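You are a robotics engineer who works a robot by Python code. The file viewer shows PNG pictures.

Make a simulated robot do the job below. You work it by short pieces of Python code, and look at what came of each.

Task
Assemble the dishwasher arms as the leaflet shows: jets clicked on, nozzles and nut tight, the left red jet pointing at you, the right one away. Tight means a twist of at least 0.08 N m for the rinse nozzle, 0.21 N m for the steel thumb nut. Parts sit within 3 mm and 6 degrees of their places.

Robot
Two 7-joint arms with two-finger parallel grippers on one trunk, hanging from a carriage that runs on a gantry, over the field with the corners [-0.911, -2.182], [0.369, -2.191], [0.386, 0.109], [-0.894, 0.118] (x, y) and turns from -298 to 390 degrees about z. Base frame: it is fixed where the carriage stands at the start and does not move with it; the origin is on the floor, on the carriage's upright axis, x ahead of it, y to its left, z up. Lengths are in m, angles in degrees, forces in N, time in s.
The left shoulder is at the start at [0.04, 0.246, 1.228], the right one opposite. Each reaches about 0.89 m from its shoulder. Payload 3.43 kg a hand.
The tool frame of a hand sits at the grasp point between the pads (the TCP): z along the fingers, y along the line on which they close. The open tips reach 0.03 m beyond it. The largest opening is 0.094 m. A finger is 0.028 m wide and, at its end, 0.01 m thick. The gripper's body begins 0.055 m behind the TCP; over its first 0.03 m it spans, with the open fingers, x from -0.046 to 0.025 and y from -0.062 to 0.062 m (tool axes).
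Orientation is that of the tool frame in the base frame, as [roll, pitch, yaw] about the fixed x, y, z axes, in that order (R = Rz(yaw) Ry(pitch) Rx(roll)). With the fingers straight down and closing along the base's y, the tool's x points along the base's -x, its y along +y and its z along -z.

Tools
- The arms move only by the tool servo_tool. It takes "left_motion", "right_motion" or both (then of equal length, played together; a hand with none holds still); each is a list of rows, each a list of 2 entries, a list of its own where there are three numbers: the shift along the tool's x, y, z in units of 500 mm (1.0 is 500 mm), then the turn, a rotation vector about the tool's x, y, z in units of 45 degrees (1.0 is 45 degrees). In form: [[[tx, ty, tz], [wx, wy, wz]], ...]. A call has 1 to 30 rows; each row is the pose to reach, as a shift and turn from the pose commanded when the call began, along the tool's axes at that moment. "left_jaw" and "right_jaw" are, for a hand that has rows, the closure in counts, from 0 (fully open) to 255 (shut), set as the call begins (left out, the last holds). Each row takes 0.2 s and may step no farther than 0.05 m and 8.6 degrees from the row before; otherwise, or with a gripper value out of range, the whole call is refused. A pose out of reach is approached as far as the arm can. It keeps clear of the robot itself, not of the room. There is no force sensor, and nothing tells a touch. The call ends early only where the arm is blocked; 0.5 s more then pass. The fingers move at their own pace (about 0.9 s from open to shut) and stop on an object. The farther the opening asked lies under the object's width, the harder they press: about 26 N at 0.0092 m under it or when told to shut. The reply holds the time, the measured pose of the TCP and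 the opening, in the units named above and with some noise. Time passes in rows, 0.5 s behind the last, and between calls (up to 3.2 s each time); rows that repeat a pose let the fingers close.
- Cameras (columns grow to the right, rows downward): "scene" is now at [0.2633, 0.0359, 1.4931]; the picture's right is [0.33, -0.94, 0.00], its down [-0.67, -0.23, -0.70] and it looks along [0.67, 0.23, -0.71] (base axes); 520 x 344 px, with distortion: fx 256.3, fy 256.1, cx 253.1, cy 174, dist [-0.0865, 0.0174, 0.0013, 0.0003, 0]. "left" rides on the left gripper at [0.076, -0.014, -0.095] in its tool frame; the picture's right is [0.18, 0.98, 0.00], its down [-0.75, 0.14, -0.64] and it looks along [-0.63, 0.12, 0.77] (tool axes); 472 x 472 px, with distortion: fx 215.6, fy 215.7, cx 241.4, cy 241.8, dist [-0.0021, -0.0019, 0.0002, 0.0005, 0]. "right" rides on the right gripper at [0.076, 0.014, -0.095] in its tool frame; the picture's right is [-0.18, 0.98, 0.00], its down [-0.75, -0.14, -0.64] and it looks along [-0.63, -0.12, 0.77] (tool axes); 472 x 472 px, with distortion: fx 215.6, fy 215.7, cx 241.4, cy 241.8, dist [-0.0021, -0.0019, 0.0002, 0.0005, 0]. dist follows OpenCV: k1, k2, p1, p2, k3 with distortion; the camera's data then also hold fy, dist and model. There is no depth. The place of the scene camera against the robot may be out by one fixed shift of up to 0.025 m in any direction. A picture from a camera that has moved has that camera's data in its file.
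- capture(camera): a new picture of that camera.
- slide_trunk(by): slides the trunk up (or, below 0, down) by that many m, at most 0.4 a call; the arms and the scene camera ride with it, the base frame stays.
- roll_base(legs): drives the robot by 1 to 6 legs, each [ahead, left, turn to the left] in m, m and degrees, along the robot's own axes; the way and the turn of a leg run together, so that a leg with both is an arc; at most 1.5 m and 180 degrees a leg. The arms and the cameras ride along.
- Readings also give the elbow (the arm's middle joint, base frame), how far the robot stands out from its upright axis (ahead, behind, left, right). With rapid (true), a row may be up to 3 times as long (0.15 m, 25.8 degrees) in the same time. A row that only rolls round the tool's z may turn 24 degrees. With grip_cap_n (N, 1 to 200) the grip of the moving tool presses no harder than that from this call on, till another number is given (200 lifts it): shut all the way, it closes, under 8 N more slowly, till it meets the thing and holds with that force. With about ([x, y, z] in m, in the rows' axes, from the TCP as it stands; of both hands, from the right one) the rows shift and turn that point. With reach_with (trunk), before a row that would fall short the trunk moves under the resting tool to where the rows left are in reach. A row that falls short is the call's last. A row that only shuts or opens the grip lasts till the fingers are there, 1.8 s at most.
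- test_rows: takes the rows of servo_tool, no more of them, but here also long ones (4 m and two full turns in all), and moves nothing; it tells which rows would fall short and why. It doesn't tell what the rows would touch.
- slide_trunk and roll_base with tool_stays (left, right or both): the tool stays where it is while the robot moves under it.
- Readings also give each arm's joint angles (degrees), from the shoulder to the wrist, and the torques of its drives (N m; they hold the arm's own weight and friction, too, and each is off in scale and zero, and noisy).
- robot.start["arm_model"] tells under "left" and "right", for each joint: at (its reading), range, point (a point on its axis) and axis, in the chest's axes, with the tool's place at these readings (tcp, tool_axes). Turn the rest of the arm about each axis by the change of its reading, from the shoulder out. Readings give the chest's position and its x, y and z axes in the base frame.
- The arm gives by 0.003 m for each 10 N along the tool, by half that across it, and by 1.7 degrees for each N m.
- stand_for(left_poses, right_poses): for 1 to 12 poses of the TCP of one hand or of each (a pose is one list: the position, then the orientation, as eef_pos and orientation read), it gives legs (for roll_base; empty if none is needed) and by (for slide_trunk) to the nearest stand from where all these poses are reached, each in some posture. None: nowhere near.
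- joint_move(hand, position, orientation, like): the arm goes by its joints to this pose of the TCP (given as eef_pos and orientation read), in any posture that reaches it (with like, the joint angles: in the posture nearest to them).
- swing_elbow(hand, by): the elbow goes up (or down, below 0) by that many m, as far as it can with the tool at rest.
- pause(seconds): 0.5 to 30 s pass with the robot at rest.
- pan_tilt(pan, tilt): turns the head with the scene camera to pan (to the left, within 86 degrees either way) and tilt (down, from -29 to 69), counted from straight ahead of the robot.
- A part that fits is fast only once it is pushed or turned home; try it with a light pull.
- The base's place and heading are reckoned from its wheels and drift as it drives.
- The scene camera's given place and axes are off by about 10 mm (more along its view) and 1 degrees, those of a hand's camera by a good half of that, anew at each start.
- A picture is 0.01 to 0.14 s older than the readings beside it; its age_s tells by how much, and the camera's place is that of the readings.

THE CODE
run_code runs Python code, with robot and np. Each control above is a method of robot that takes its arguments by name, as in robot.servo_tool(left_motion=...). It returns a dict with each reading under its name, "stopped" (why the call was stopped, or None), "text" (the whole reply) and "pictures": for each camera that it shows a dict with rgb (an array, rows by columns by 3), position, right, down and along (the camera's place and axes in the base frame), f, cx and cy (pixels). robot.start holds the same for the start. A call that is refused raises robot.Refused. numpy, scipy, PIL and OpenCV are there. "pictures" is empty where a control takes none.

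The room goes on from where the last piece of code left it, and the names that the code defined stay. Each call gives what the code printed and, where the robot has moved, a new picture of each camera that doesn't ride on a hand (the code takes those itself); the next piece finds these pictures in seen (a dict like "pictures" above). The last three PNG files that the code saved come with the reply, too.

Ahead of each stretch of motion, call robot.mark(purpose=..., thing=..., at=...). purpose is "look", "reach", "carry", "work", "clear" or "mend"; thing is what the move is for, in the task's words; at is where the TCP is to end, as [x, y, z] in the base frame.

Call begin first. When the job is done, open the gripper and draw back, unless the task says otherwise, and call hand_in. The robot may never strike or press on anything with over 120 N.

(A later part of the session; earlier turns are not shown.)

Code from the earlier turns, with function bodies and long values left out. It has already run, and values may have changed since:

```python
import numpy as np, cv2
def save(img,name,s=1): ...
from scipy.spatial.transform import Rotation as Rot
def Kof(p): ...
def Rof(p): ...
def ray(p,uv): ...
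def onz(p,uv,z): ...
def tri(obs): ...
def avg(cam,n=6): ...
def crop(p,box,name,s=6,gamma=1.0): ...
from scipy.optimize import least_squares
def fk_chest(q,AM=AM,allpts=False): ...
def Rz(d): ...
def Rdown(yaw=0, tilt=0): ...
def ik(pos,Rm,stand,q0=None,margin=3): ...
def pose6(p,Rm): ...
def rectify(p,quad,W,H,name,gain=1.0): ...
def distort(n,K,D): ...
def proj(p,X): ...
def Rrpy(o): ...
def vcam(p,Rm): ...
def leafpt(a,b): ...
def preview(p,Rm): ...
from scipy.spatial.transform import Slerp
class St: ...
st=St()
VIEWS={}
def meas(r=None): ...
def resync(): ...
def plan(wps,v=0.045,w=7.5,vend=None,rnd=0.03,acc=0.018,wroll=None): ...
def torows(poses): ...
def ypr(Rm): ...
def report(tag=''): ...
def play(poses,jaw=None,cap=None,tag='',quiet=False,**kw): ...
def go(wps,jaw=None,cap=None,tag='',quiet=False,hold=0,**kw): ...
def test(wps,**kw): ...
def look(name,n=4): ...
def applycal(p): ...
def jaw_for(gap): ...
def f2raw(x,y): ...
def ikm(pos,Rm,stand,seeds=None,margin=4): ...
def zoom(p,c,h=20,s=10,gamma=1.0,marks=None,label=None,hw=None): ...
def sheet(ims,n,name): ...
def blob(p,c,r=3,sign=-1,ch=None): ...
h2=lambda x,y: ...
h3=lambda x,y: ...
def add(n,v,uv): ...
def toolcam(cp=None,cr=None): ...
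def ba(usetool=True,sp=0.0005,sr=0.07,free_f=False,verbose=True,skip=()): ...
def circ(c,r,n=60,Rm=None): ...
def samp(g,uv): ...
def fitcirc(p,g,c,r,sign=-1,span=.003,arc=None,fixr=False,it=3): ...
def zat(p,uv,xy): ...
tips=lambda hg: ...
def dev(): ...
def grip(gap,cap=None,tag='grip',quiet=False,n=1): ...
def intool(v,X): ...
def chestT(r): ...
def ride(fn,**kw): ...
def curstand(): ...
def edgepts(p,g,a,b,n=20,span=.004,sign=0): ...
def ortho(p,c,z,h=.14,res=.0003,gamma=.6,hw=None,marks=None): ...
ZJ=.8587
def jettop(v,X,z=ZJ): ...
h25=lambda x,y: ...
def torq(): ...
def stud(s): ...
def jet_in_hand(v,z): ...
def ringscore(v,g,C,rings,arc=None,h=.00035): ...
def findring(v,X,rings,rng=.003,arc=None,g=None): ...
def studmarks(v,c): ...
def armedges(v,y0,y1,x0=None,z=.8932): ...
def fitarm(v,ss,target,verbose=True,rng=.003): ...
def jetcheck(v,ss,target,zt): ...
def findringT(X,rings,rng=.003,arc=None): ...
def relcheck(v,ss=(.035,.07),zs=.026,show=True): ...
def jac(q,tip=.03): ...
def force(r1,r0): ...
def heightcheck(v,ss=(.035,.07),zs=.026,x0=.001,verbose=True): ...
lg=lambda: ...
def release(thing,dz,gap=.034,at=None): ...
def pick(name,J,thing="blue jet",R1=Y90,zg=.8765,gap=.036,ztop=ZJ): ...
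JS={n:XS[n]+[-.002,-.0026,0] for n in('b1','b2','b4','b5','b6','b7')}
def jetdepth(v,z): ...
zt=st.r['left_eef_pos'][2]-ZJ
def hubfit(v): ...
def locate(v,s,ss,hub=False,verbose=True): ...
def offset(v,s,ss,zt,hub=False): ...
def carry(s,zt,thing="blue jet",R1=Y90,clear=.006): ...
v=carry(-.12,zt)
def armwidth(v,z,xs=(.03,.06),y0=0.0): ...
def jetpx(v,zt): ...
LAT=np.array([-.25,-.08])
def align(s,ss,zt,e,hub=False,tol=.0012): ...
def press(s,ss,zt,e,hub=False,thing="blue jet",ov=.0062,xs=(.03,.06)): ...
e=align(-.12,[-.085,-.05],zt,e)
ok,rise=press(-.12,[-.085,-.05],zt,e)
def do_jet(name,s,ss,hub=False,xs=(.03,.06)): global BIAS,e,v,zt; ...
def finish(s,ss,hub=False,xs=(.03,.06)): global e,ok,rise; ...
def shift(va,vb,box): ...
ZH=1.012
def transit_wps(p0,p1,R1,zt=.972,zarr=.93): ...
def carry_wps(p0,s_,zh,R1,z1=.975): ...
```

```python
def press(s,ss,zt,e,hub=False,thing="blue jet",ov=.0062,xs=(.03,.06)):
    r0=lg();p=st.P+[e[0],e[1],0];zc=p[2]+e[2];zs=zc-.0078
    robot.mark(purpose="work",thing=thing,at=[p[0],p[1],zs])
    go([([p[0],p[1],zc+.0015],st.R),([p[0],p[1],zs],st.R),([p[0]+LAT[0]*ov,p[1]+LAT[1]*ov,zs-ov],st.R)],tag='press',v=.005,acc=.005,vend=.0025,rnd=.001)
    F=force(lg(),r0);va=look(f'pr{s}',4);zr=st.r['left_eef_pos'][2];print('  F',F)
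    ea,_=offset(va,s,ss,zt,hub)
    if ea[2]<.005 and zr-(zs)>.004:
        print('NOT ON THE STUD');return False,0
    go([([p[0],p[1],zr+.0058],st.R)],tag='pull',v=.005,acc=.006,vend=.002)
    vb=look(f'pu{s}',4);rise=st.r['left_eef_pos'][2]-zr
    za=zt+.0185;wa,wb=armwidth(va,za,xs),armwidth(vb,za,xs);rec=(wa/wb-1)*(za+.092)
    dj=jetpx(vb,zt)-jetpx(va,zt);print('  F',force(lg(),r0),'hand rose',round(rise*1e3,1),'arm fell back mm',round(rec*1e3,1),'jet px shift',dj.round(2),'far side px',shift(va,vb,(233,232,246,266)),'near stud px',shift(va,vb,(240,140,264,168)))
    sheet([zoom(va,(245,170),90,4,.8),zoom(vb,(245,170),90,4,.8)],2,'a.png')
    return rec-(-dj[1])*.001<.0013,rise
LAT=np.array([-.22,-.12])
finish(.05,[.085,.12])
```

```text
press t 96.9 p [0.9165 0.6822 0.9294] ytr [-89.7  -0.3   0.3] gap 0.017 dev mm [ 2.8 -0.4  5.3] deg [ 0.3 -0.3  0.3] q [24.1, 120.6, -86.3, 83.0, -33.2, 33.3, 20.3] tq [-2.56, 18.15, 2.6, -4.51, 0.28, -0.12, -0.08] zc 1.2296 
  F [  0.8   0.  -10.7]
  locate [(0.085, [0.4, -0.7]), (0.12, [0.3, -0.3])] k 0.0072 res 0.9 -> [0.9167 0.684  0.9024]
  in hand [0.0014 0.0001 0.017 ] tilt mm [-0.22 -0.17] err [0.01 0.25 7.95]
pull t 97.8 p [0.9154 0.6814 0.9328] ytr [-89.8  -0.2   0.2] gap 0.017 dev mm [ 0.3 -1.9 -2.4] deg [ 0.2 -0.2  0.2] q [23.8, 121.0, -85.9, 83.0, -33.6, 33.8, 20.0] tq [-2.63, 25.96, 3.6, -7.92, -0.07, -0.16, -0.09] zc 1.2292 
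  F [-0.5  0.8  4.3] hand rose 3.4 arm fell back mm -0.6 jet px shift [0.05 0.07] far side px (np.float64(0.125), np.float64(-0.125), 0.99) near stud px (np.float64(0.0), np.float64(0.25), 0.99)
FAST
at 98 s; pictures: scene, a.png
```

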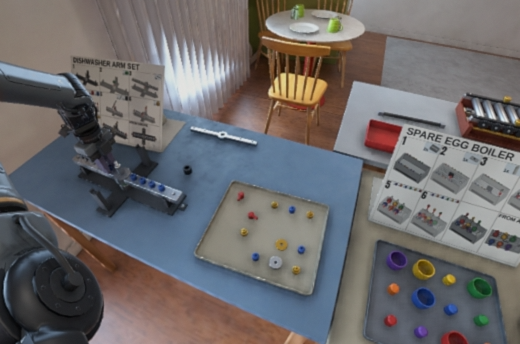

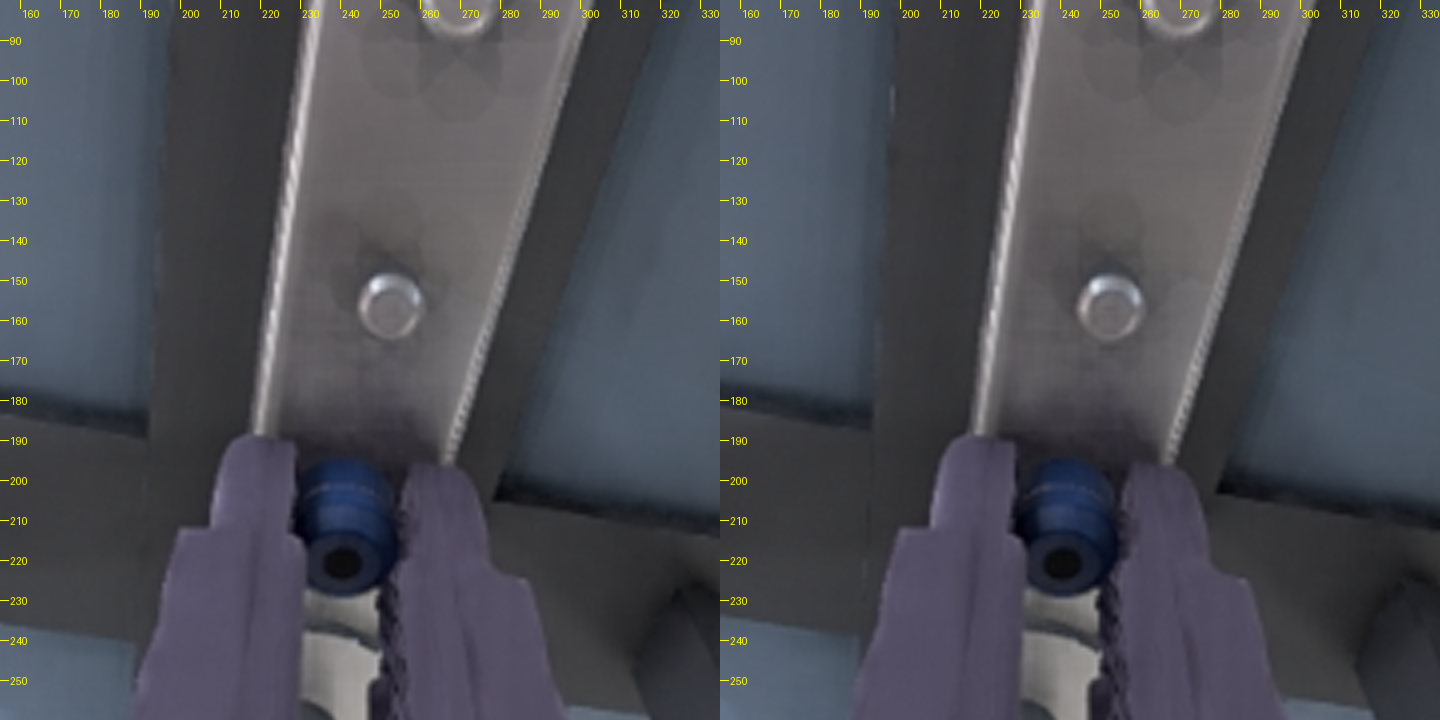

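```python
def finish(s,ss,hub=False,xs=(.03,.06),ov=.008):
    global e,ok,rise
    assert np.hypot(*e[:2])<.005 and -.010<e[2]<-.001
    e=align(s,ss,zt,e,hub)
    ok,rise=press(s,ss,zt,e,hub,xs=xs,ov=ov);print('FAST' if ok else 'LOOSE')
PB=np.array([-.0012,.0025,.002])
A=VIEWS['v1'];JS['b8']=onz(A,blob(A,h2(274,319),2.3,-1,2),ZJ)+[-.0025,-.0026,0];print(JS)
release("blue jet",rise+.0005)
do_jet('b2',.085,[.12,.155])
finish(.085,[.12,.155])
```

```text
{'b1': array([0.84469789, 0.20905069, 0.85803993]), 'b2': array([0.84760861, 0.1558381 , 0.85821322]), 'b4': array([0.90458607, 0.15905357, 0.85859575]), 'b5': array([0.91014226, 0.05296242, 0.85900434]), 'b6': array([0.95625364, 0.26832665, 0.8587    ]), 'b7': array([1.01682697, 0.21765584, 0.8587    ]), 'b8': array([1.01997664, 0.11279497, 0.8587    ])}
to b2 t 103.3 p [0.8479 0.1579 0.8745] ytr [-89.7  -0.   -0.2] gap 0.0362 dev mm [ 1.5 -0.4 -4. ] deg [-0.   0.2  0.3] q [-52.1, 125.6, 20.4, 128.7, -48.2, -4.1, 97.5] tq [10.61, 7.37, 5.09, -0.83, 0.11, -0.17, -0.11] zc 1.2297 
  jet [0.8475 0.158  0.8587] 0.003 in tool [ 0.0001 -0.0004  0.0158]
hover t 108.5 p [0.9169 0.7187 0.9421] ytr [-89.8  -0.2   0.1] gap 0.0172 dev mm [ 1.5 -0.9 -0.3] deg [ 0.2 -0.1  0.2] q [24.1, 119.0, -88.1, 74.9, -34.2, 38.9, 15.9] tq [-2.74, 24.62, 3.2, -7.07, 0.13, -0.21, -0.07] zc 1.2292 
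  locate [(0.12, [-1.0, -0.3]), (0.155, [-1.0, 0.2])] k 0.0084 res 1.0 -> [0.9155 0.7194 0.9026]
  in hand [0.0001 0.     0.0159] tilt mm [-0.2 -0.3] err [-1.29  0.66 -5.6 ]
  locate [(0.12, [-0.3, -0.7]), (0.155, [-0.3, -0.3])] k 0.0061 res 0.8 -> [0.9163 0.7189 0.9023]
  in hand [0.0001 0.     0.0159] tilt mm [-0.25 -0.13] err [ 1.16 -0.74 -2.02]
  locate [(0.12, [-1.3, -1.4]), (0.155, [-1.2, -0.6])] k 0.014 res 1.7 -> [0.9152 0.7186 0.9033]
  in hand [0.0001 0.     0.0159] tilt mm [-0.19 -0.17] err [-0.07  0.11 -2.01]
press t 110.6 p [0.9162 0.7183 0.928 ] ytr [-89.7  -0.1   0.1] gap 0.0172 dev mm [ 2.8 -0.4  7. ] deg [ 0.1 -0.1  0.3] q [25.2, 117.7, -89.8, 74.7, -33.1, 38.0, 16.4] tq [-3.28, 15.42, 1.35, -4.66, 0.47, -1.24, -0.04] zc 1.2301 
  F [  3.3   4.7 -20. ]
  locate [(0.12, [0.1, -1.1]), (0.155, [0.2, -0.9])] k 0.0027 res 0.5 -> [0.9167 0.7184 0.9018]
  in hand [ 0.     -0.      0.0159] tilt mm [-0.23 -0.07] err [0.52 0.07 7.72]
pull t 111.7 p [0.9147 0.7179 0.9326] ytr [-89.8  -0.3   0.1] gap 0.0172 dev mm [-0.5 -1.7 -1.2] deg [ 0.3 -0.1  0.2] q [24.8, 118.0, -89.2, 74.8, -33.5, 38.1, 16.2] tq [-3.73, 25.55, 3.95, -8.62, 0.01, 0.02, -0.15] zc 1.2286 
  F [-0.   0.   4.5] hand rose 4.6 arm fell back mm -0.3 jet px shift [0.09 0.04] far side px (np.float64(0.125), np.float64(0.0), 1.0) near stud px (np.float64(-0.25), np.float64(0.25), 0.98)
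FAST
at 112 s; pictures: scene, b.png, a.png
```

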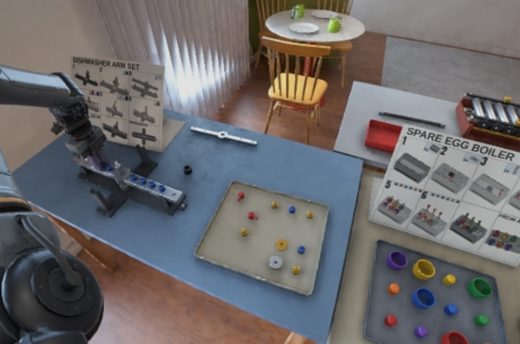

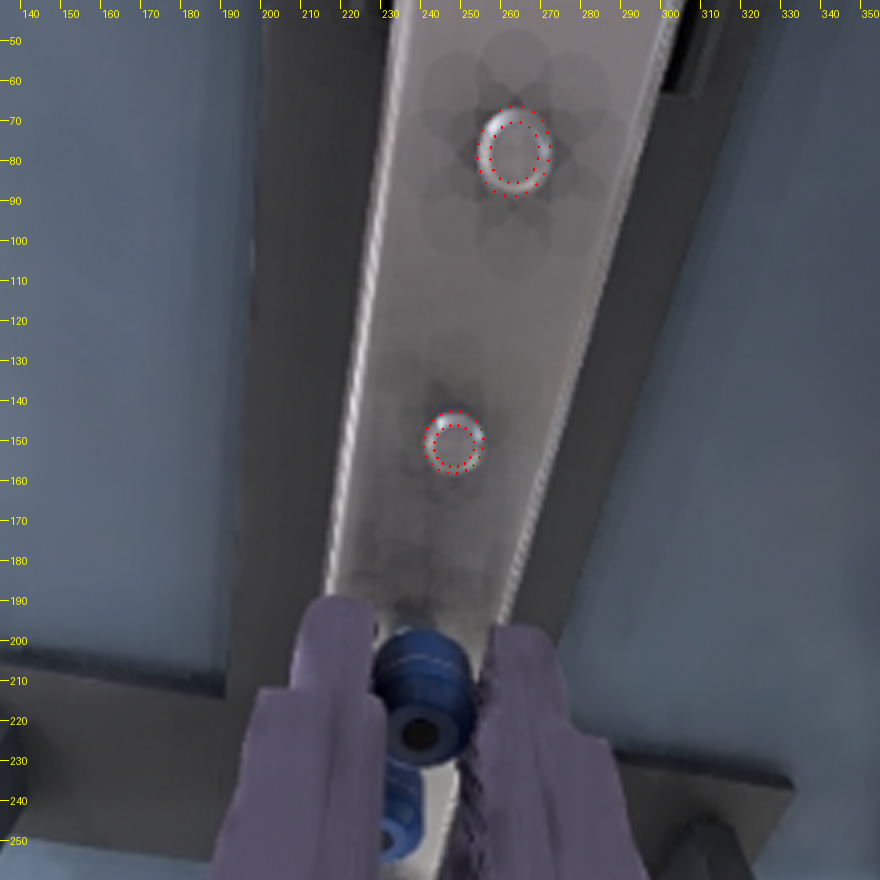

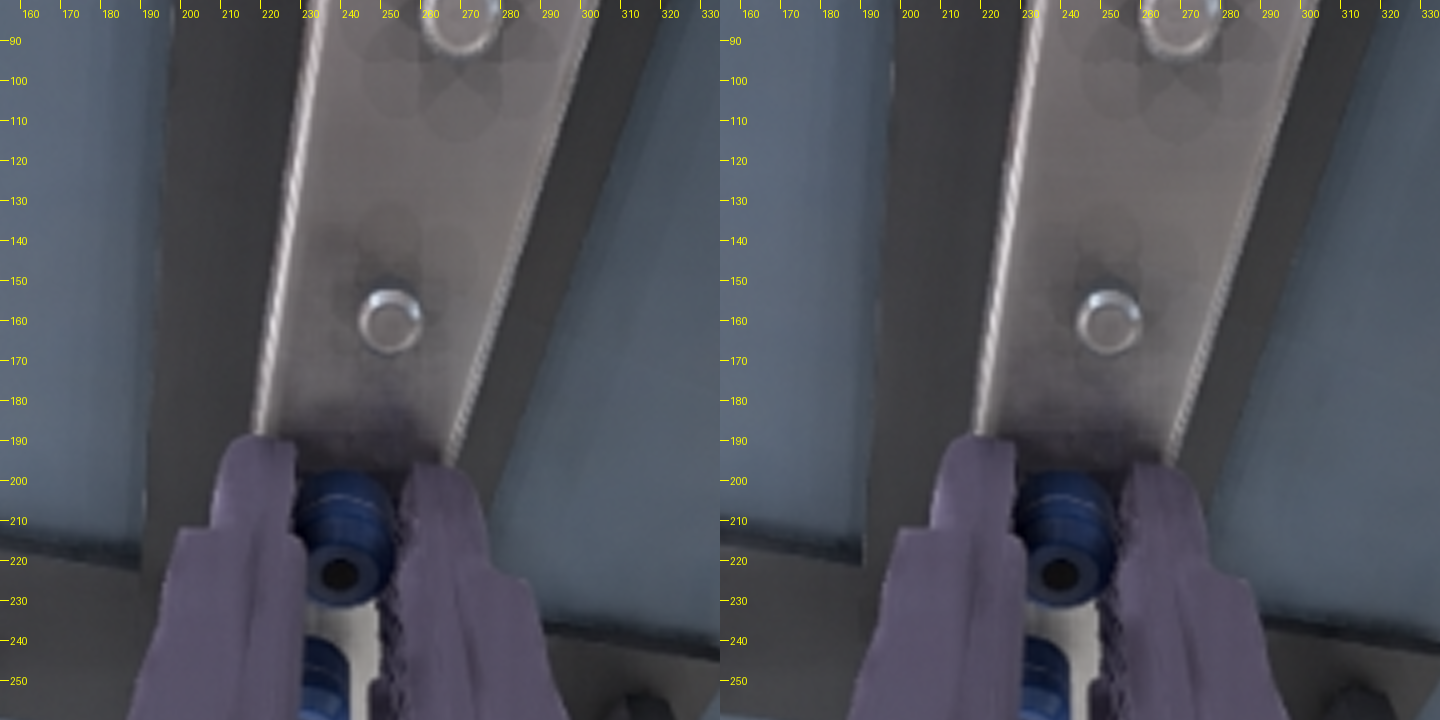

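```python
def align(s,ss,zt,e,hub=False,tol=.0014):
    for it in range(3):
        if np.hypot(*e[:2])<tol: break
        dz=-max(0,min(-e[2]-.002,.004))
        go([(st.P+[e[0]*.7,e[1]*.7,dz],st.R)],tag='align',v=.005,acc=.006,vend=.003,quiet=True)
        v=look(f'al{s}',4);e,obs=offset(v,s,ss,zt,hub)
    return e*[.75,.75,1]
PB=np.array([-.0012,.0025,.003]);BIAS=np.array([-.0011,-.0002,.0005])
release("blue jet",rise+.0005)
do_jet('b5',.12,[.155,.195])
finish(.12,[.155,.195],ov=.0075)
```

```text
to b5 t 117.7 p [0.9097 0.0559 0.8793] ytr [-89.8   0.1   0.1] gap 0.0361 dev mm [ 0.8  0.4 -0.2] deg [-0.1 -0.1  0.2] q [-61.9, 141.1, 31.8, 109.9, -46.3, 8.2, 101.1] tq [15.33, 4.45, 5.85, -2.72, 0.13, -0.17, -0.17] zc 1.2291 
  jet [0.9104 0.0562 0.8587] 0.003 in tool [0.0003 0.0007 0.0206]
hover t 123.3 p [0.9161 0.7537 0.9463] ytr [-90.  -0.   0.] gap 0.0173 dev mm [ 0.5 -0.5 -0.8] deg [ 0. -0. -0.] q [26.2, 115.8, -91.4, 65.3, -36.2, 44.1, 10.4] tq [-3.13, 24.54, 2.71, -8.17, 0.16, -0.02, -0.08] zc 1.2288 
  locate [(0.155, [0.9, -1.6]), (0.195, [1.3, -1.4])] k 0.0033 res 1.3 -> [0.9179 0.7529 0.902 ]
  in hand [-0.      0.0001  0.0206] tilt mm [-0.04 -0.19] err [ 1.74 -0.81 -5.74]
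  locate [(0.155, [0.1, -1.4]), (0.195, [0.5, -1.3])] k 0.0027 res 1.5 -> [0.917  0.753  0.9019]
  in hand [-0.      0.0001  0.0206] tilt mm [-0.13 -0.34] err [ 0.49  0.29 -1.84]
press t 124.8 p [0.9167 0.7526 0.9331] ytr [-89.8   0.2  -0. ] gap 0.0173 dev mm [ 1.2 -0.4  6.9] deg [-0.2 -0.   0.2] q [27.5, 114.4, -92.9, 64.9, -35.2, 43.4, 11.0] tq [-3.4, 16.77, 0.83, -5.5, 0.62, -1.57, -0.06] zc 1.2287 
  F [  3.5   5.5 -19.5]
  locate [(0.155, [0.5, -1.9]), (0.195, [0.8, -1.3])] k 0.0096 res 1.2 -> [0.9173 0.7529 0.9027]
  in hand [-0.      0.0001  0.0206] tilt mm [-0.15 -0.3 ] err [0.67 0.51 8.17]
pull t 125.8 p [0.9166 0.7521 0.937 ] ytr [-90.   -0.1  -0.2] gap 0.0173 dev mm [-0.6 -1.8 -1.9] deg [0.1 0.2 0. ] q [26.6, 114.8, -91.7, 65.1, -35.8, 43.4, 10.8] tq [-3.91, 26.11, 3.56, -9.09, 0.22, -0.1, -0.08] zc 1.2273 
  F [ 0.7 -0.5  3.4] hand rose 3.9 arm fell back mm -0.3 jet px shift [0.04 0.1 ] far side px (np.float64(0.0), np.float64(-0.25), 1.0) near stud px (np.float64(-0.125), np.float64(0.125), 0.97)
FAST
at 126 s; pictures: scene, b.png, a.png
```

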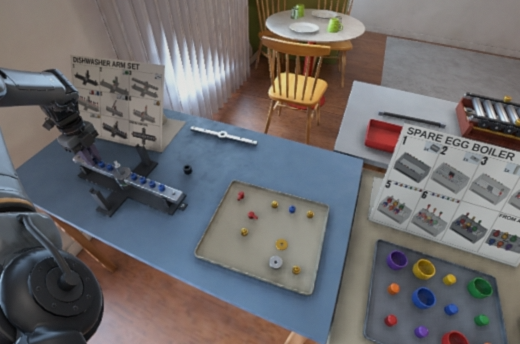

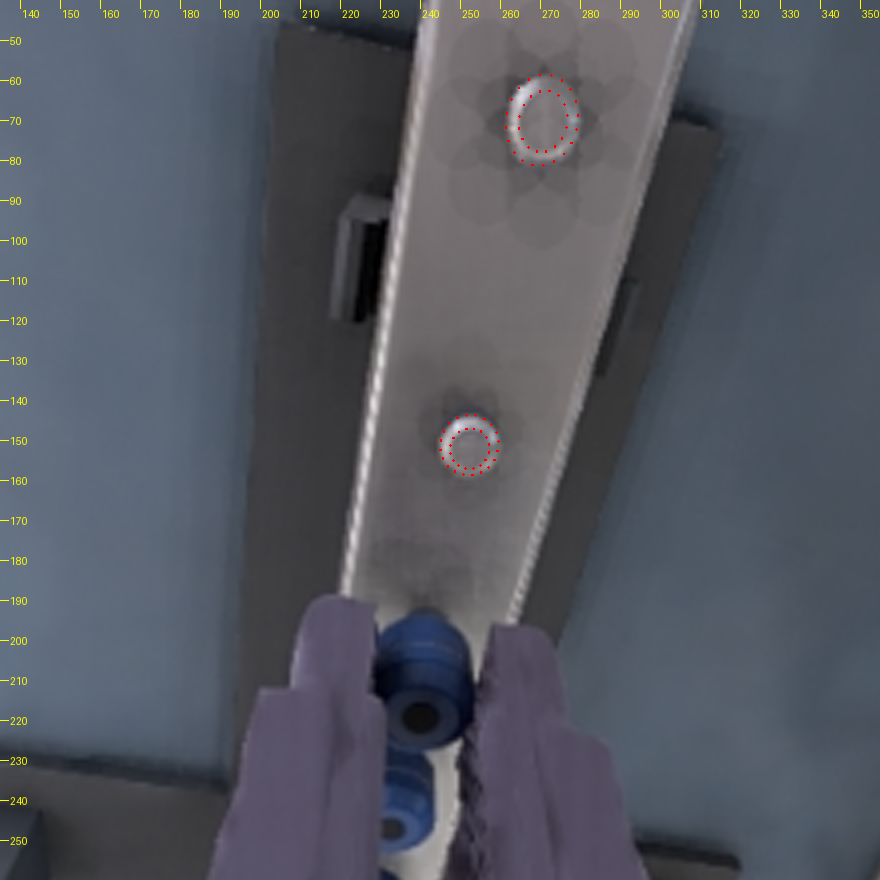

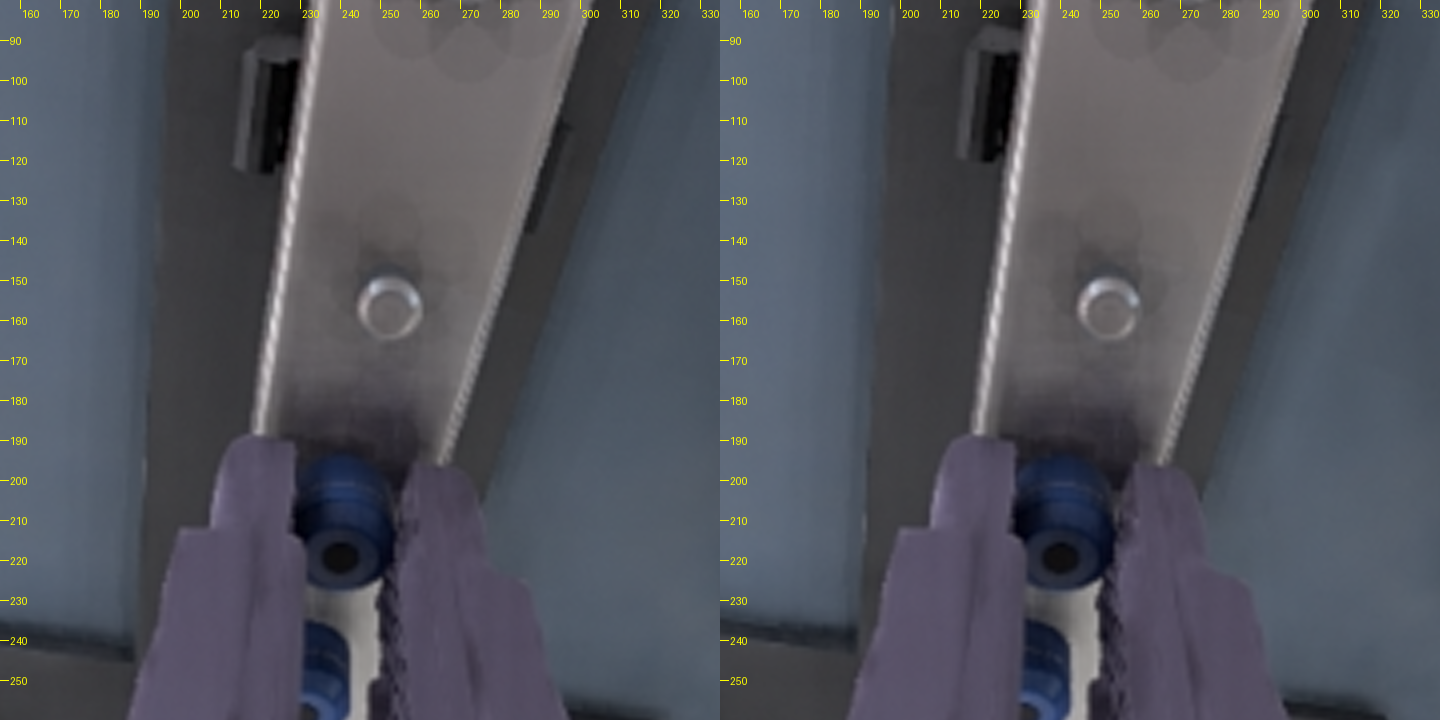

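```python
ARMD=np.array([.010,1.0]);BIAS=np.array([-.0003,-.0005,.0005]);LAT=np.array([-.22,-.2]);PB=np.array([-.0012,.0025,.002])
release("blue jet",rise+.0005)
do_jet('b8',.155,[.195])
finish(.155,[.195],ov=.0075,xs=(.028,.054))
```

```text
to b8 t 131.6 p [1.0202 0.1135 0.8784] ytr [-89.7  -0.2   0.3] gap 0.0362 dev mm [ 1.4 -1.8 -0.1] deg [ 0.2 -0.3  0.3] q [-62.1, 136.3, 25.8, 92.9, -45.3, 17.5, 83.0] tq [16.2, 6.16, 5.6, -3.88, 0.08, -0.17, -0.16] zc 1.2276 
  jet [1.0212 0.1127 0.8587] 0.003 in tool [-0.0009  0.0009  0.0197]
hover t 137.0 p [0.9184 0.7898 0.9449] ytr [-89.9  -0.3   0.1] gap 0.017 dev mm [ 1.   0.3 -1.2] deg [ 0.3 -0.1  0.1] q [25.0, 111.1, -95.6, 55.0, -32.0, 50.5, 10.1] tq [-3.4, 26.32, 2.05, -8.25, 0.1, -0.2, -0.03] zc 1.2298 
  locate [(0.195, [-0.1, 0.1])] k 0.0 res 0.0 -> [0.9177 0.7894 0.9015]
  in hand [-0.0006  0.0002  0.0196] tilt mm [-0.07 -0.26] err [-0.8   0.08 -5.8 ]
press t 138.4 p [0.9172 0.7893 0.9321] ytr [-89.7  -0.1   0.4] gap 0.017 dev mm [2.1 1.2 7.1] deg [ 0.1 -0.4  0.3] q [27.4, 110.1, -98.2, 55.1, -30.8, 49.3, 10.8] tq [-3.61, 17.53, -0.18, -5.63, 0.06, -0.78, -0.06] zc 1.2306 
  F [  0.2   3.  -16.1]
  locate [(0.195, [-0.1, -0.5])] k 0.0 res 0.0 -> [0.9177 0.7888 0.9015]
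  in hand [-0.0006  0.0002  0.0196] tilt mm [-0.09 -0.05] err [0.08 0.13 7.  ]
pull t 139.5 p [0.9178 0.7884 0.9353] ytr [-89.9  -0.1   0.3] gap 0.017 dev mm [ 1.  -1.2 -2.6] deg [ 0.1 -0.3  0.1] q [26.3, 110.5, -97.0, 55.2, -31.3, 49.6, 10.4] tq [-3.8, 28.11, 1.63, -9.19, 0.15, -0.1, -0.1] zc 1.2288 
  F [-0.2 -0.2  3.3] hand rose 3.2 arm fell back mm -0.3 jet px shift [-0.01  0.06] far side px (np.float64(0.375), np.float64(-0.25), 0.99) near stud px (np.float64(-0.5), np.float64(0.125), 0.97)
FAST
at 140 s; pictures: scene, b.png, a.png
```

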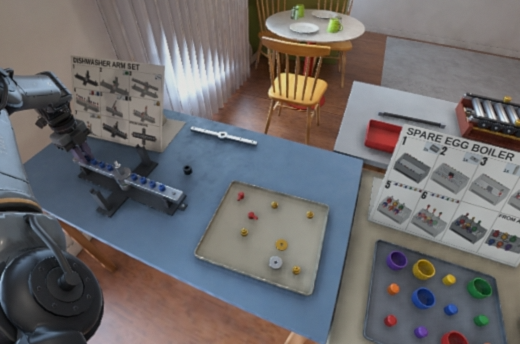

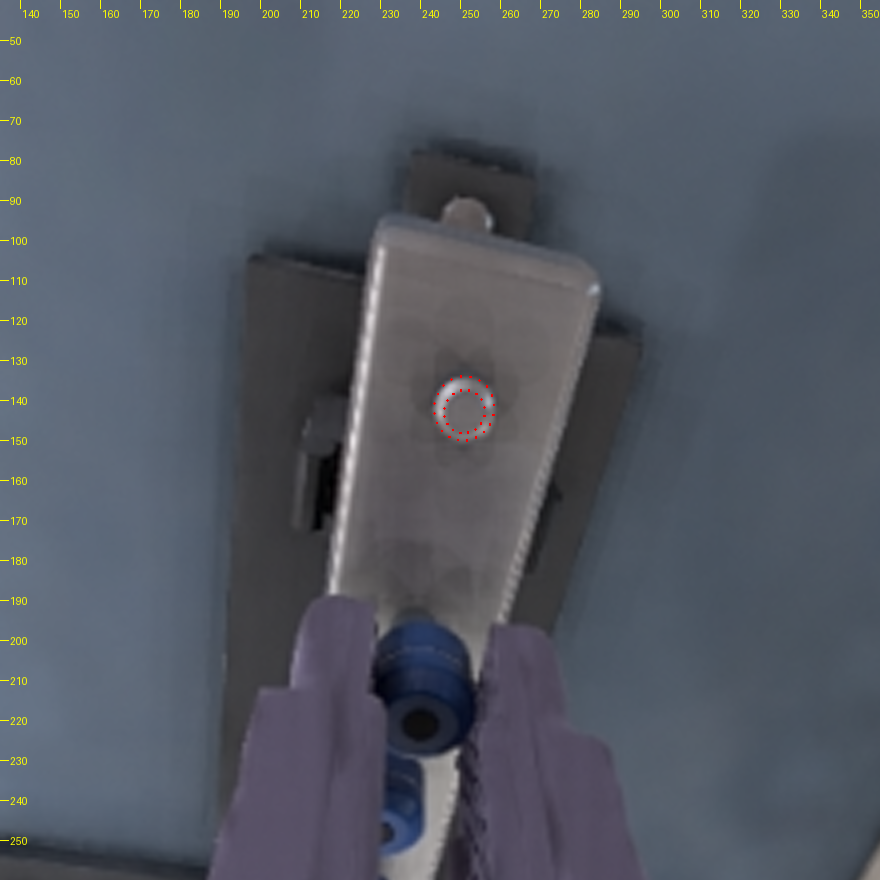

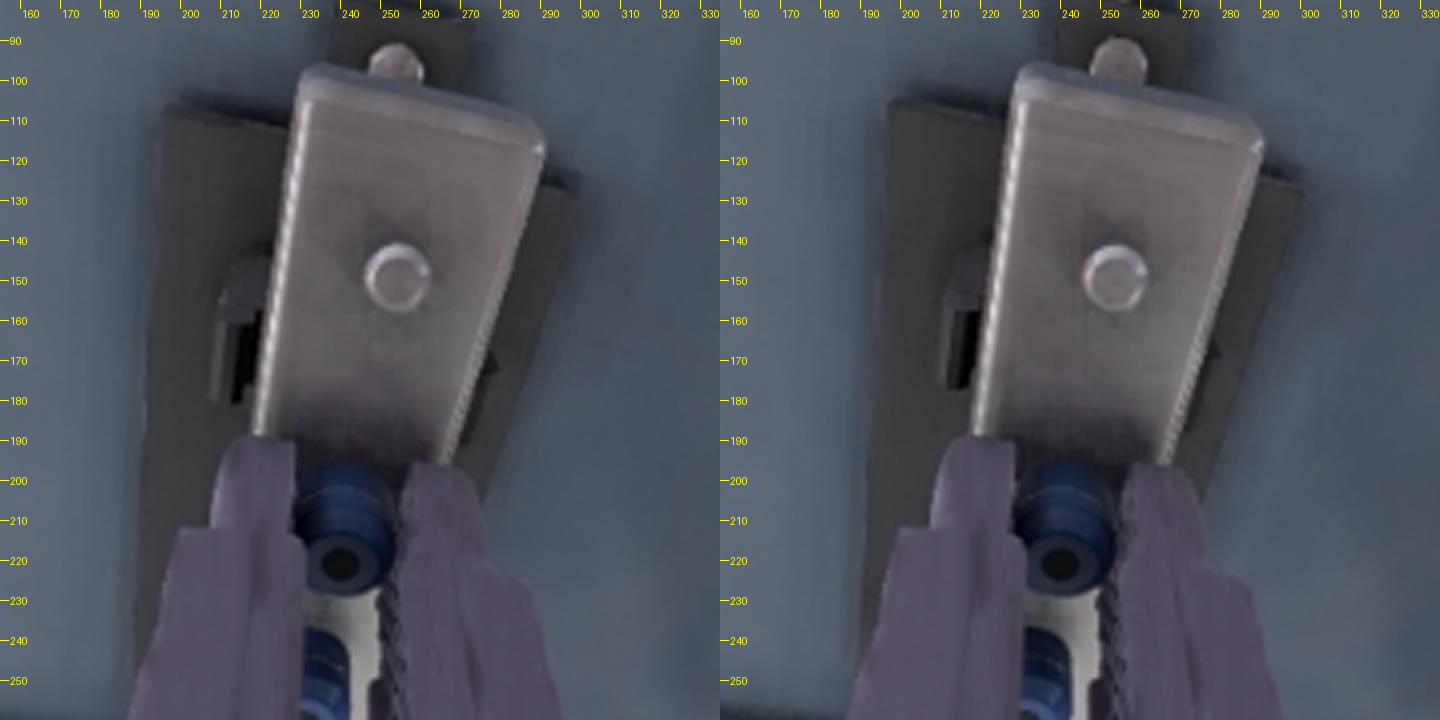

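```python
release("blue jet",rise+.0005)
R1=np.array([.96,.212,.855]);R2=np.array([1.012,.27,.855])
ims=[];ims2=[]
for nm in('b3pre','v1','green1','b4at','b8at','b7at','b6at','b1at'):
    vv=VIEWS[nm]
    for X,L_ in((R1,ims),(R2,ims2)):
        uv=proj(vv,X)
        if 10<uv[0]<462 and 10<uv[1]<285 and (X-vv['position'])@vv['along']>0: L_.append(zoom(vv,uv,32,6,.8,label=nm))
sheet(ims,4,'a.png');sheet(ims2,4,'b.png')
```

```text
at 141 s; pictures: scene, a.png, b.png
```

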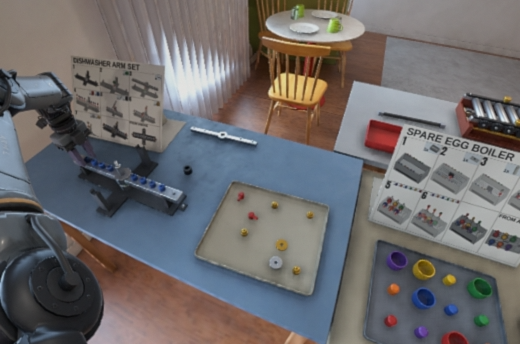

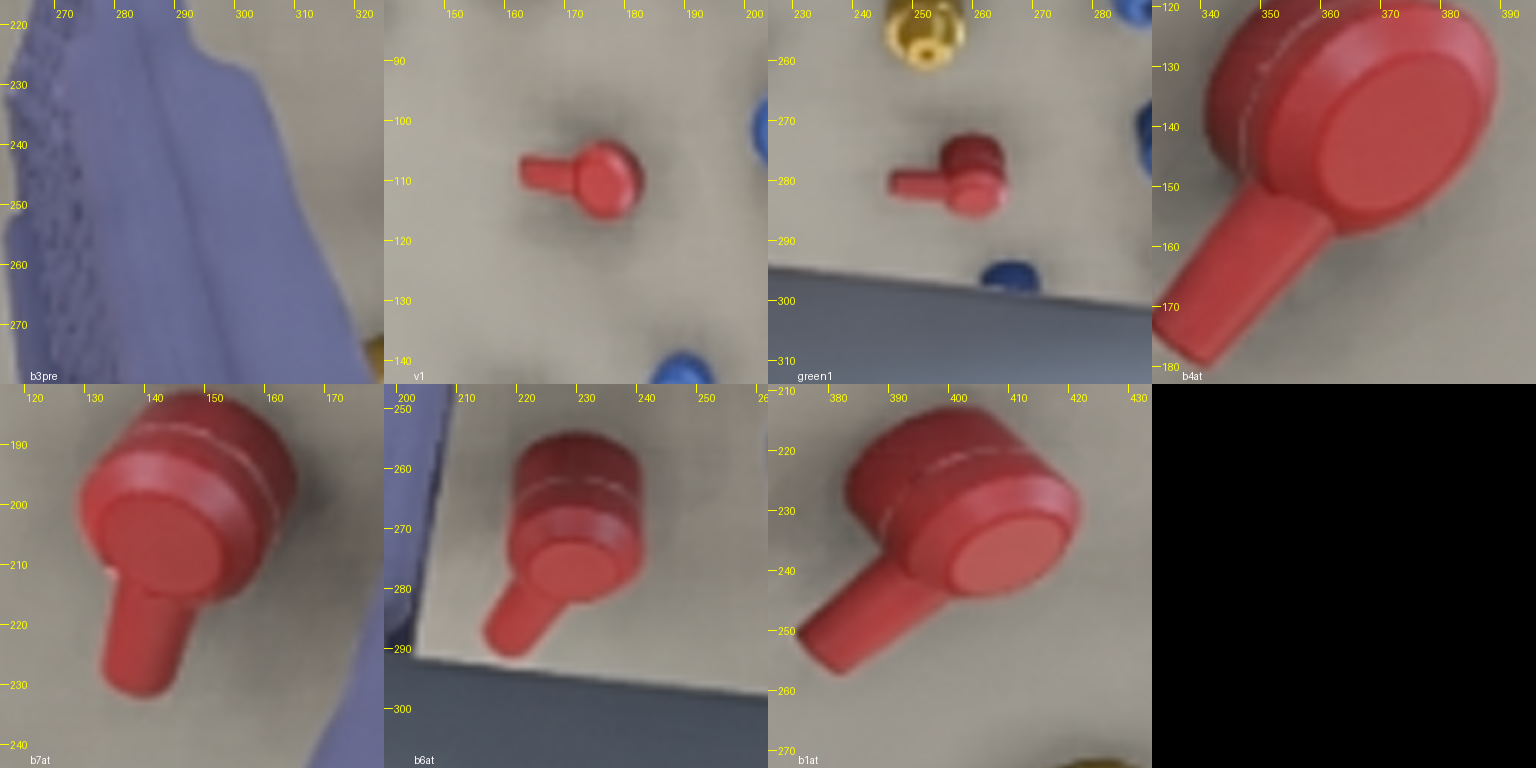

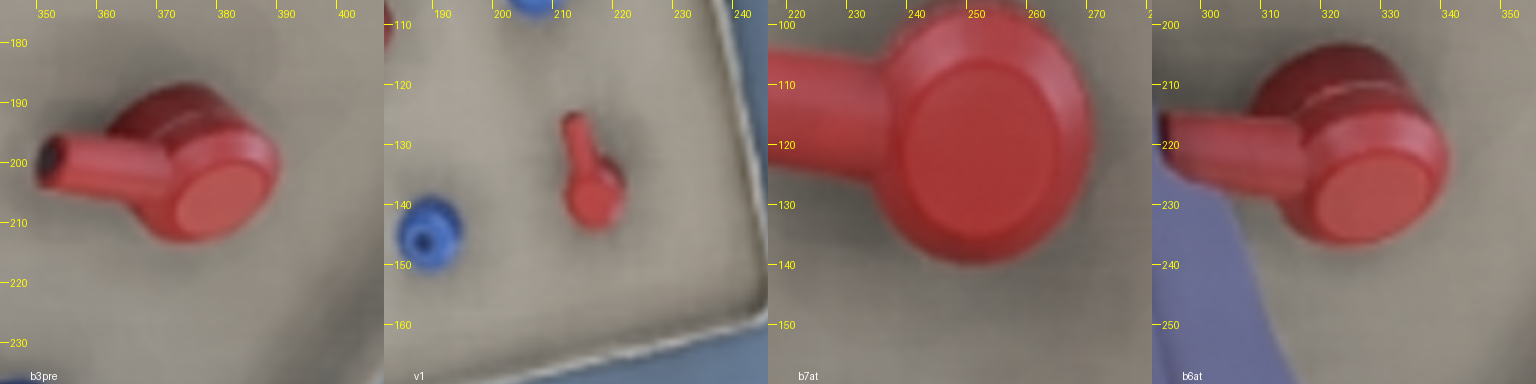

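```python
def redcontour(v,uv,h=60):
    f=v['f32'];g=(f[...,0]-(f[...,1]+f[...,2])/2)/(f.sum(2)/3+25)
    x0,y0=max(int(uv[0])-h,0),max(int(uv[1])-h,0);sub=cv2.resize(g[y0:y0+2*h,x0:x0+2*h],None,fx=4,fy=4,interpolation=cv2.INTER_CUBIC)
    m=(sub>.36).astype(np.uint8);cs,_=cv2.findContours(m,cv2.RETR_EXTERNAL,cv2.CHAIN_APPROX_NONE)
    c=max(cs,key=lambda c:cv2.pointPolygonTest(c,((uv[0]-x0)*4.,(uv[1]-y0)*4.),True))[:,0].astype(float)
    return ((c+.5)/4-.5+[x0,y0])[::4]
def redmodel(c,ang,shape,up=1):
    h,hs,Ls,rs,el=shape;zz=np.array([0,0,up*1.0])
    body=np.vstack([circ(c-zz*(h-.0005),.009,36),circ(c-zz*.003,.009,36),circ(c,.006,36)])
    d=np.array([np.cos(ang)*np.cos(el),np.sin(ang)*np.cos(el),up*np.sin(el)]);n=np.array([-np.sin(ang),np.cos(ang),0]);b=np.cross(d,n);a=np.linspace(0,2*np.pi,20,endpoint=False)
    ring=rs*(np.cos(a)[:,None]*n+np.sin(a)[:,None]*b);o=c-zz*hs
    return body,np.vstack([o+d*.005+ring,o+d*Ls+ring])
def sdist(v,pts,parts):
    D=[]
    for P_ in parts:
        H_=cv2.convexHull(proj(v,P_).astype(np.float32))[:,0].astype(float);E=np.roll(H_,-1,0)-H_;N=np.c_[E[:,1],-E[:,0]];N/=np.linalg.norm(N,axis=1)[:,None]+1e-12
        if ((H_.mean(0)-H_)*N).sum(1).mean()>0:N=-N
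        D.append(((pts[:,None,:]-H_[None])*N[None]).sum(2).max(1))
    return np.min(D,0)
c1,_=tri([(VIEWS[n],u) for n,u in(('b4at',(373.5,140.3)),('b7at',(142.6,206.6)),('b6at',(229.6,276.8)),('b1at',(408.3,237.0)))]);print(c1,_)
c2,_=tri([(VIEWS[n],u) for n,u in(('b3pre',(380.7,206.2)),('b7at',(252.4,120.3)),('b6at',(328.7,227.8)))]);print(c2,_)
data=[(n,0) for n in('b4at','b7at','b6at','b1at','green1')]+[(n,1) for n in('b3pre','b7at')]
C0=[c1,c2];con=[redcontour(VIEWS[n],proj(VIEWS[n],C0[j])) for n,j in data]
def fr(x):
    res=[]
    for i,(n,j) in enumerate(data):
        c=C0[j]+x[7+3*i:10+3*i];res+=[sdist(VIEWS[n],con[i],redmodel(c,x[j],x[2:7]))/.4/np.sqrt(len(con[i])/30),x[7+3*i:10+3*i]/.0015]
    return np.concatenate(res)
s=least_squares(fr,np.r_[np.radians([-103,175]),.02,.006,.025,.004,0,np.zeros(3*len(data))],x_scale=np.r_[.05,.05,[.001]*4,.05,[.001]*3*len(data)],diff_step=None,loss='soft_l1',jac=lambda x:np.stack([(fr(x+d)-fr(x-d))/(2*d.sum()) for d in np.diag(np.r_[.005,.005,[.0001]*4,.005,[.0001]*3*len(data)])],1))
print(np.degrees(s.x[:2]),s.x[2:7],s.cost);print((s.x[7:].reshape(-1,3)*1e3).round(1))
RSH=s.x[2:7];RA=np.degrees(s.x[:2])
sheet([zoom(VIEWS[n],proj(VIEWS[n],C0[j]),40,5,.8,[(proj(VIEWS[n],P_),'yellow') for P_ in redmodel(C0[j]+s.x[7+3*i:10+3*i],s.x[j],RSH)]) for i,(n,j) in enumerate(data)],4,'a.png')
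```

```text
[0.95861507 0.2180894  0.85885989] [0.0005, 0.0002, 0.0004, 0.0007]
[1.01211583 0.27340544 0.86004317] [0.0012, 0.0009, 0.0006]
[-106.95423283  182.48798242] [ 0.01693746  0.00450059  0.02176674  0.00412781 -0.05672059] 62.79292541459699
[[ 0.7 -0.6 -0.3]
 [-0.7 -1.  -0.8]
 [ 0.7 -3.6 -2.1]
 [ 1.1 -0.5 -0.7]
 [ 2.2 -2.3  0.1]
 [ 1.8 -2.2 -1.2]
 [ 0.5  0.2 -0.4]]
at 141 s; pictures: a.png
```

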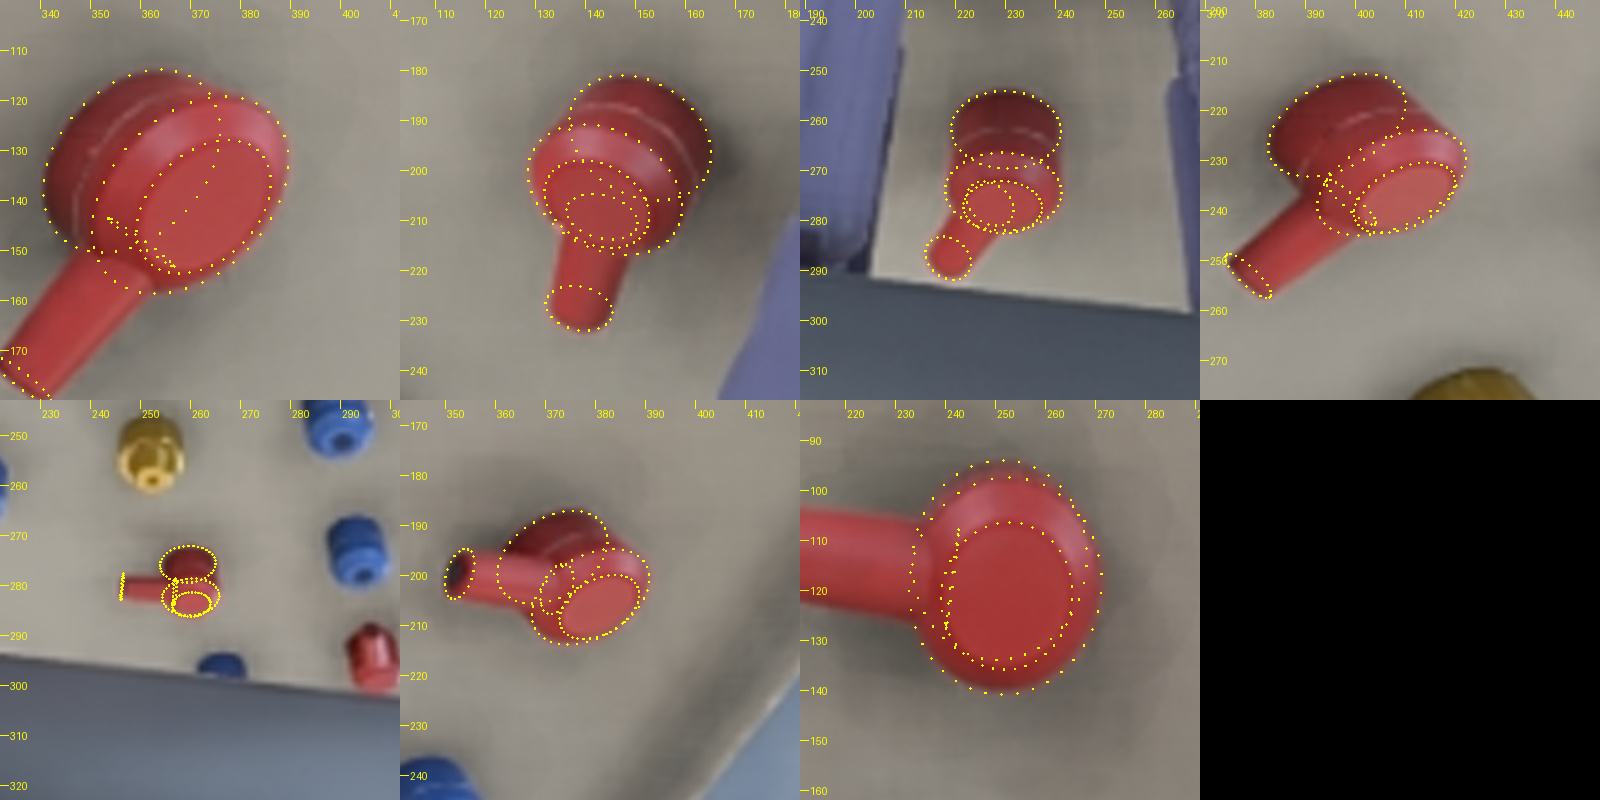

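```python
def fitred(v,c0,ang0,tool=False,fixz=True,use=None):
    cam=(toolcam()|{'f32':v['f32']}) if tool else v;up=-1 if tool else 1;c0=np.array(c0,float)
    pts=redcontour(cam,proj(cam,c0))
    if use is not None: pts=pts[use(pts)]
    f=lambda x:np.r_[sdist(cam,pts,redmodel(c0+[x[0],x[1],x[3]],np.radians(ang0)+x[2],RSH,up))/.3,x[3]/(1e-5 if fixz else .002)]
    s=least_squares(f,np.zeros(4),x_scale=[.001,.001,.05,.001],loss='cauchy',jac=lambda x:np.stack([(f(x+d)-f(x-d))/(2*d.sum()) for d in np.diag([.0001,.0001,.005,.0001])],1))
    c=c0+[s.x[0],s.x[1],s.x[3]];ang=ang0+np.degrees(s.x[2])
    return c,ang,[(proj(cam,P_),'yellow') for P_ in redmodel(c,np.radians(ang),RSH,up)]
RP={'r1':np.array([.9586,.2175,ZJ]),'r2':np.array([1.0125,.2730,ZJ])}
def transit_wps(p0,p1,R1,zt=.972,zarr=.93):
    sl=Slerp([0,1],Rot.from_matrix([st.R,R1]));Rm=lambda t:sl(t).as_matrix()
    if p0[1]>.60:
        w=[([p0[0],p0[1],ZH],st.R)] if p0[1]<.73 else [([p0[0],p0[1],.975],st.R),([p0[0],.69,ZH],Rm(.25))]
        w+=[([.914,.585,ZH],Rm(.45))];t=.85
    else: w=[([p0[0],p0[1],zt],st.R)];t=.5
    return w+[([(p1[0]+.915)/2,.38,zt],Rm(t)),([p1[0],p1[1]+.004,zarr],R1)]
J=RP['r2']+[-.001,.001,0];Rg=Rdown(2.5,0)
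test(transit_wps(st.P,J,Rg)+[([J[0],J[1],.878],Rg)])
```

```text
17 rows: every row is in reach
at 141 s; pictures: scene
```

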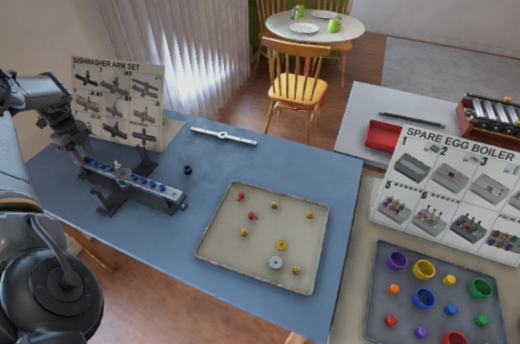

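```python
v=pick('r2',J,thing="left red jet",R1=Rg,zg=.878,gap=.034)
zt=v['tcp'][2]-ZJ
c,ang,m=fitred(v,[0,0,zt],0,tool=True);print(c,ang)
print(fitred(v,[0,0,zt],0,tool=True,fixz=False)[:2])
sheet([zoom(v,(240,200),56,8,.8,m)],1,'a.png')
```

```text
to r2 t 145.9 p [1.0141 0.2732 0.8776] ytr [2.7 0.1 0. ] gap 0.0338 dev mm [ 2.6 -0.8 -0.4] deg [ 0.  -0.1  0.2] q [-47.2, 111.1, 16.5, 98.7, -55.8, 9.3, 153.8] tq [9.82, 12.88, 7.0, -3.19, 0.14, 0.01, -0.12] zc 1.2292 
[-0.0007639   0.0027591   0.01890108] -0.3607968468911085
(array([-0.00245123,  0.0028834 ,  0.02158576]), np.float64(0.4108932805937593))
at 146 s; pictures: scene, a.png
```

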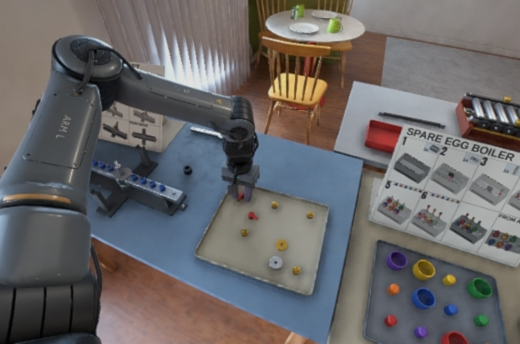

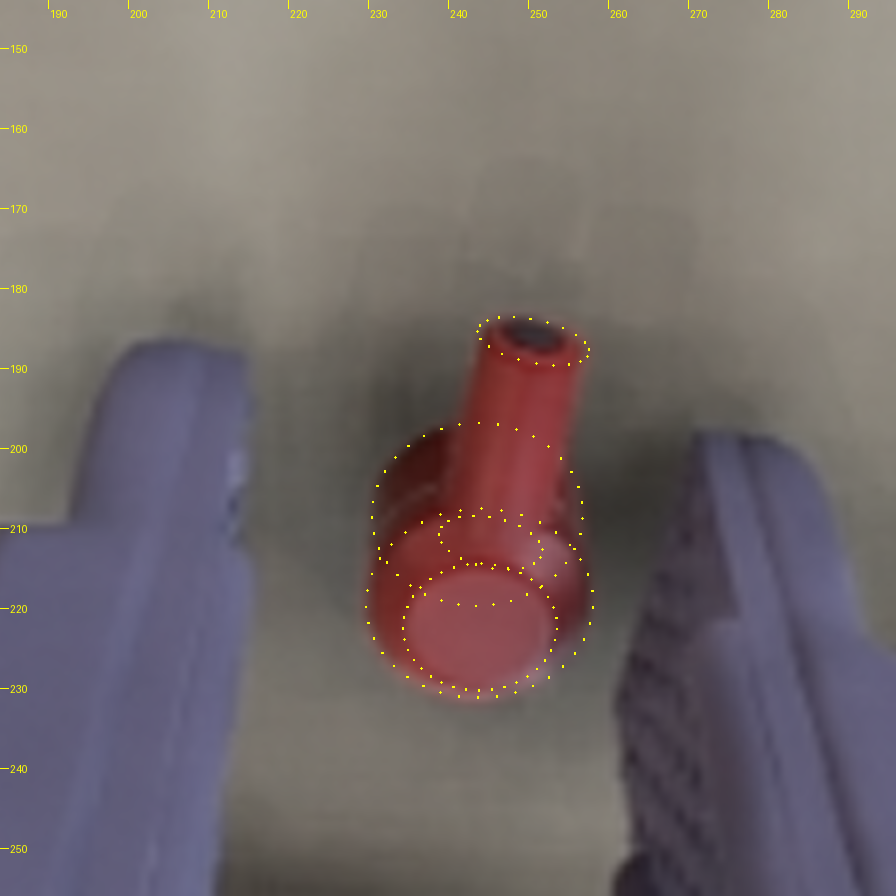

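```python
grip(0.0);assert .016<st.r['left_finger_gap']<.0185
zt=st.r['left_eef_pos'][2]-ZJ
v=look('r2grip',4);c,ang,m=fitred(v,[0,0,zt],0,tool=True);print(zt,c,ang)
def spoutdir(Rm,ang): d=Rm@[np.cos(np.radians(ang)),np.sin(np.radians(ang)),0];return np.degrees(np.arctan2(d[1],d[0]))
ARMD=np.array([.008,1.0])
yaw=-.5+((180-spoutdir(Rdown(0,0),ang)+180)%360-180);Rp=Rdown(yaw,0);print('yaw',yaw,spoutdir(Rp,ang))
s_=stud(.195)-Rp@[c[0],c[1],0]+[-.0007,-.0003,0];zh=.9025+.009+.018+zt
w=carry_wps(st.P,s_,zh,Rp);test(w+[([s_[0],s_[1],.92],Rp)])
robot.mark(purpose="carry",thing="left red jet",at=[s_[0],s_[1],.8945+.018+zt])
go(w,tag='hover',rnd=.024,acc=.016,vend=.003)
v2=look('r2hov',6);c,ang,m2=fitred(v2,[0,0,zt],0,tool=True);print(c,ang,spoutdir(v2['Rt'],ang))
ZB=.9117
def bluepos(v,s):
    X=stud(s);uv=proj(v,[X[0],X[1],ZB]);f=v['f32']
    uv=blob(v,uv,5,-1,2);return fitcirc(v,f[...,2],onz(v,uv,ZB),.003,1,.0015)
for s in(.155,.12,.085,.05): 
    cc,rr,er=bluepos(v2,s);print(s,cc.round(4),round(rr,4),round(er,2),((cc-stud(s))*1e3).round(1));m2.append(proj(v2,circ(cc,.003,16)))
sheet([zoom(v2,(180,200),56,6,.8,m2+[proj(v2,circ(stud(.195),.0045,20))],hw=130)],1,'a.png')
```

```text
grip t 146.7 p [1.0141 0.2733 0.8775] ytr [2.7 0.1 0. ] gap 0.0169 dev mm [ 2.6 -0.7 -0.5] deg [ 0.  -0.1  0.2] q [-47.2, 111.1, 16.5, 98.7, -55.8, 9.3, 153.8] tq [9.81, 13.43, 6.83, -2.88, 0.11, -0.08, -0.11] zc 1.2292 
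0.018799999999999928 [ 0.00025813 -0.000067    0.01880082] 1.2879970452651013
yaw 0.7879970452650866 179.49999999999997
17 rows: every row is in reach
hover t 151.8 p [0.9182 0.8282 0.947 ] ytr [1.1 0.2 0.1] gap 0.0169 dev mm [ 0.8 -0.9 -1.3] deg [ 0.1 -0.2  0.3] q [31.4, 102.6, -104.4, 35.8, -36.6, 60.2, 92.9] tq [-4.1, 25.9, 1.21, -8.95, 0.04, -0.15, -0.05] zc 1.2272 
[ 0.00033805 -0.00060709  0.01880094] 2.306731359372673 178.79325867739396
0.155 [0.9185 0.7898 0.9117] 0.003 0.08 [ 1.   0.5 10.2]
0.12 [0.9183 0.7548 0.9117] 0.003 0.08 [ 1.   0.5 10.2]
0.085 [0.918  0.7197 0.9117] 0.003 0.08 [ 1.   0.4 10.2]
Traceback (most recent call last):
  File "code68", line 18, in <module>
    cc,rr,er=bluepos(v2,s);print(s,cc.round(4),round(rr,4),round(er,2),((cc-stud(s))*1e3).round(1));m2.append(proj(v2,circ(cc,.003,16)))
             ~~~~~~~^^^^^^
  File "code68", line 16, in bluepos
    uv=blob(v,uv,5,-1,2);return fitcirc(v,f[...,2],onz(v,uv,ZB),.003,1,.0015)
  File "code15", line 36, in blob
    mx=a[m>0.5].max();mn=np.percentile(a[m>0.5],20);wt=np.clip(a-(mn+.35*(mx-mn)),0,None)*m
       ~^^^^^^^
IndexError: boolean index did not match indexed array along axis 1; size of axis is 0 but size of corresponding boolean axis is 15
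at 152 s; pictures: scene
```

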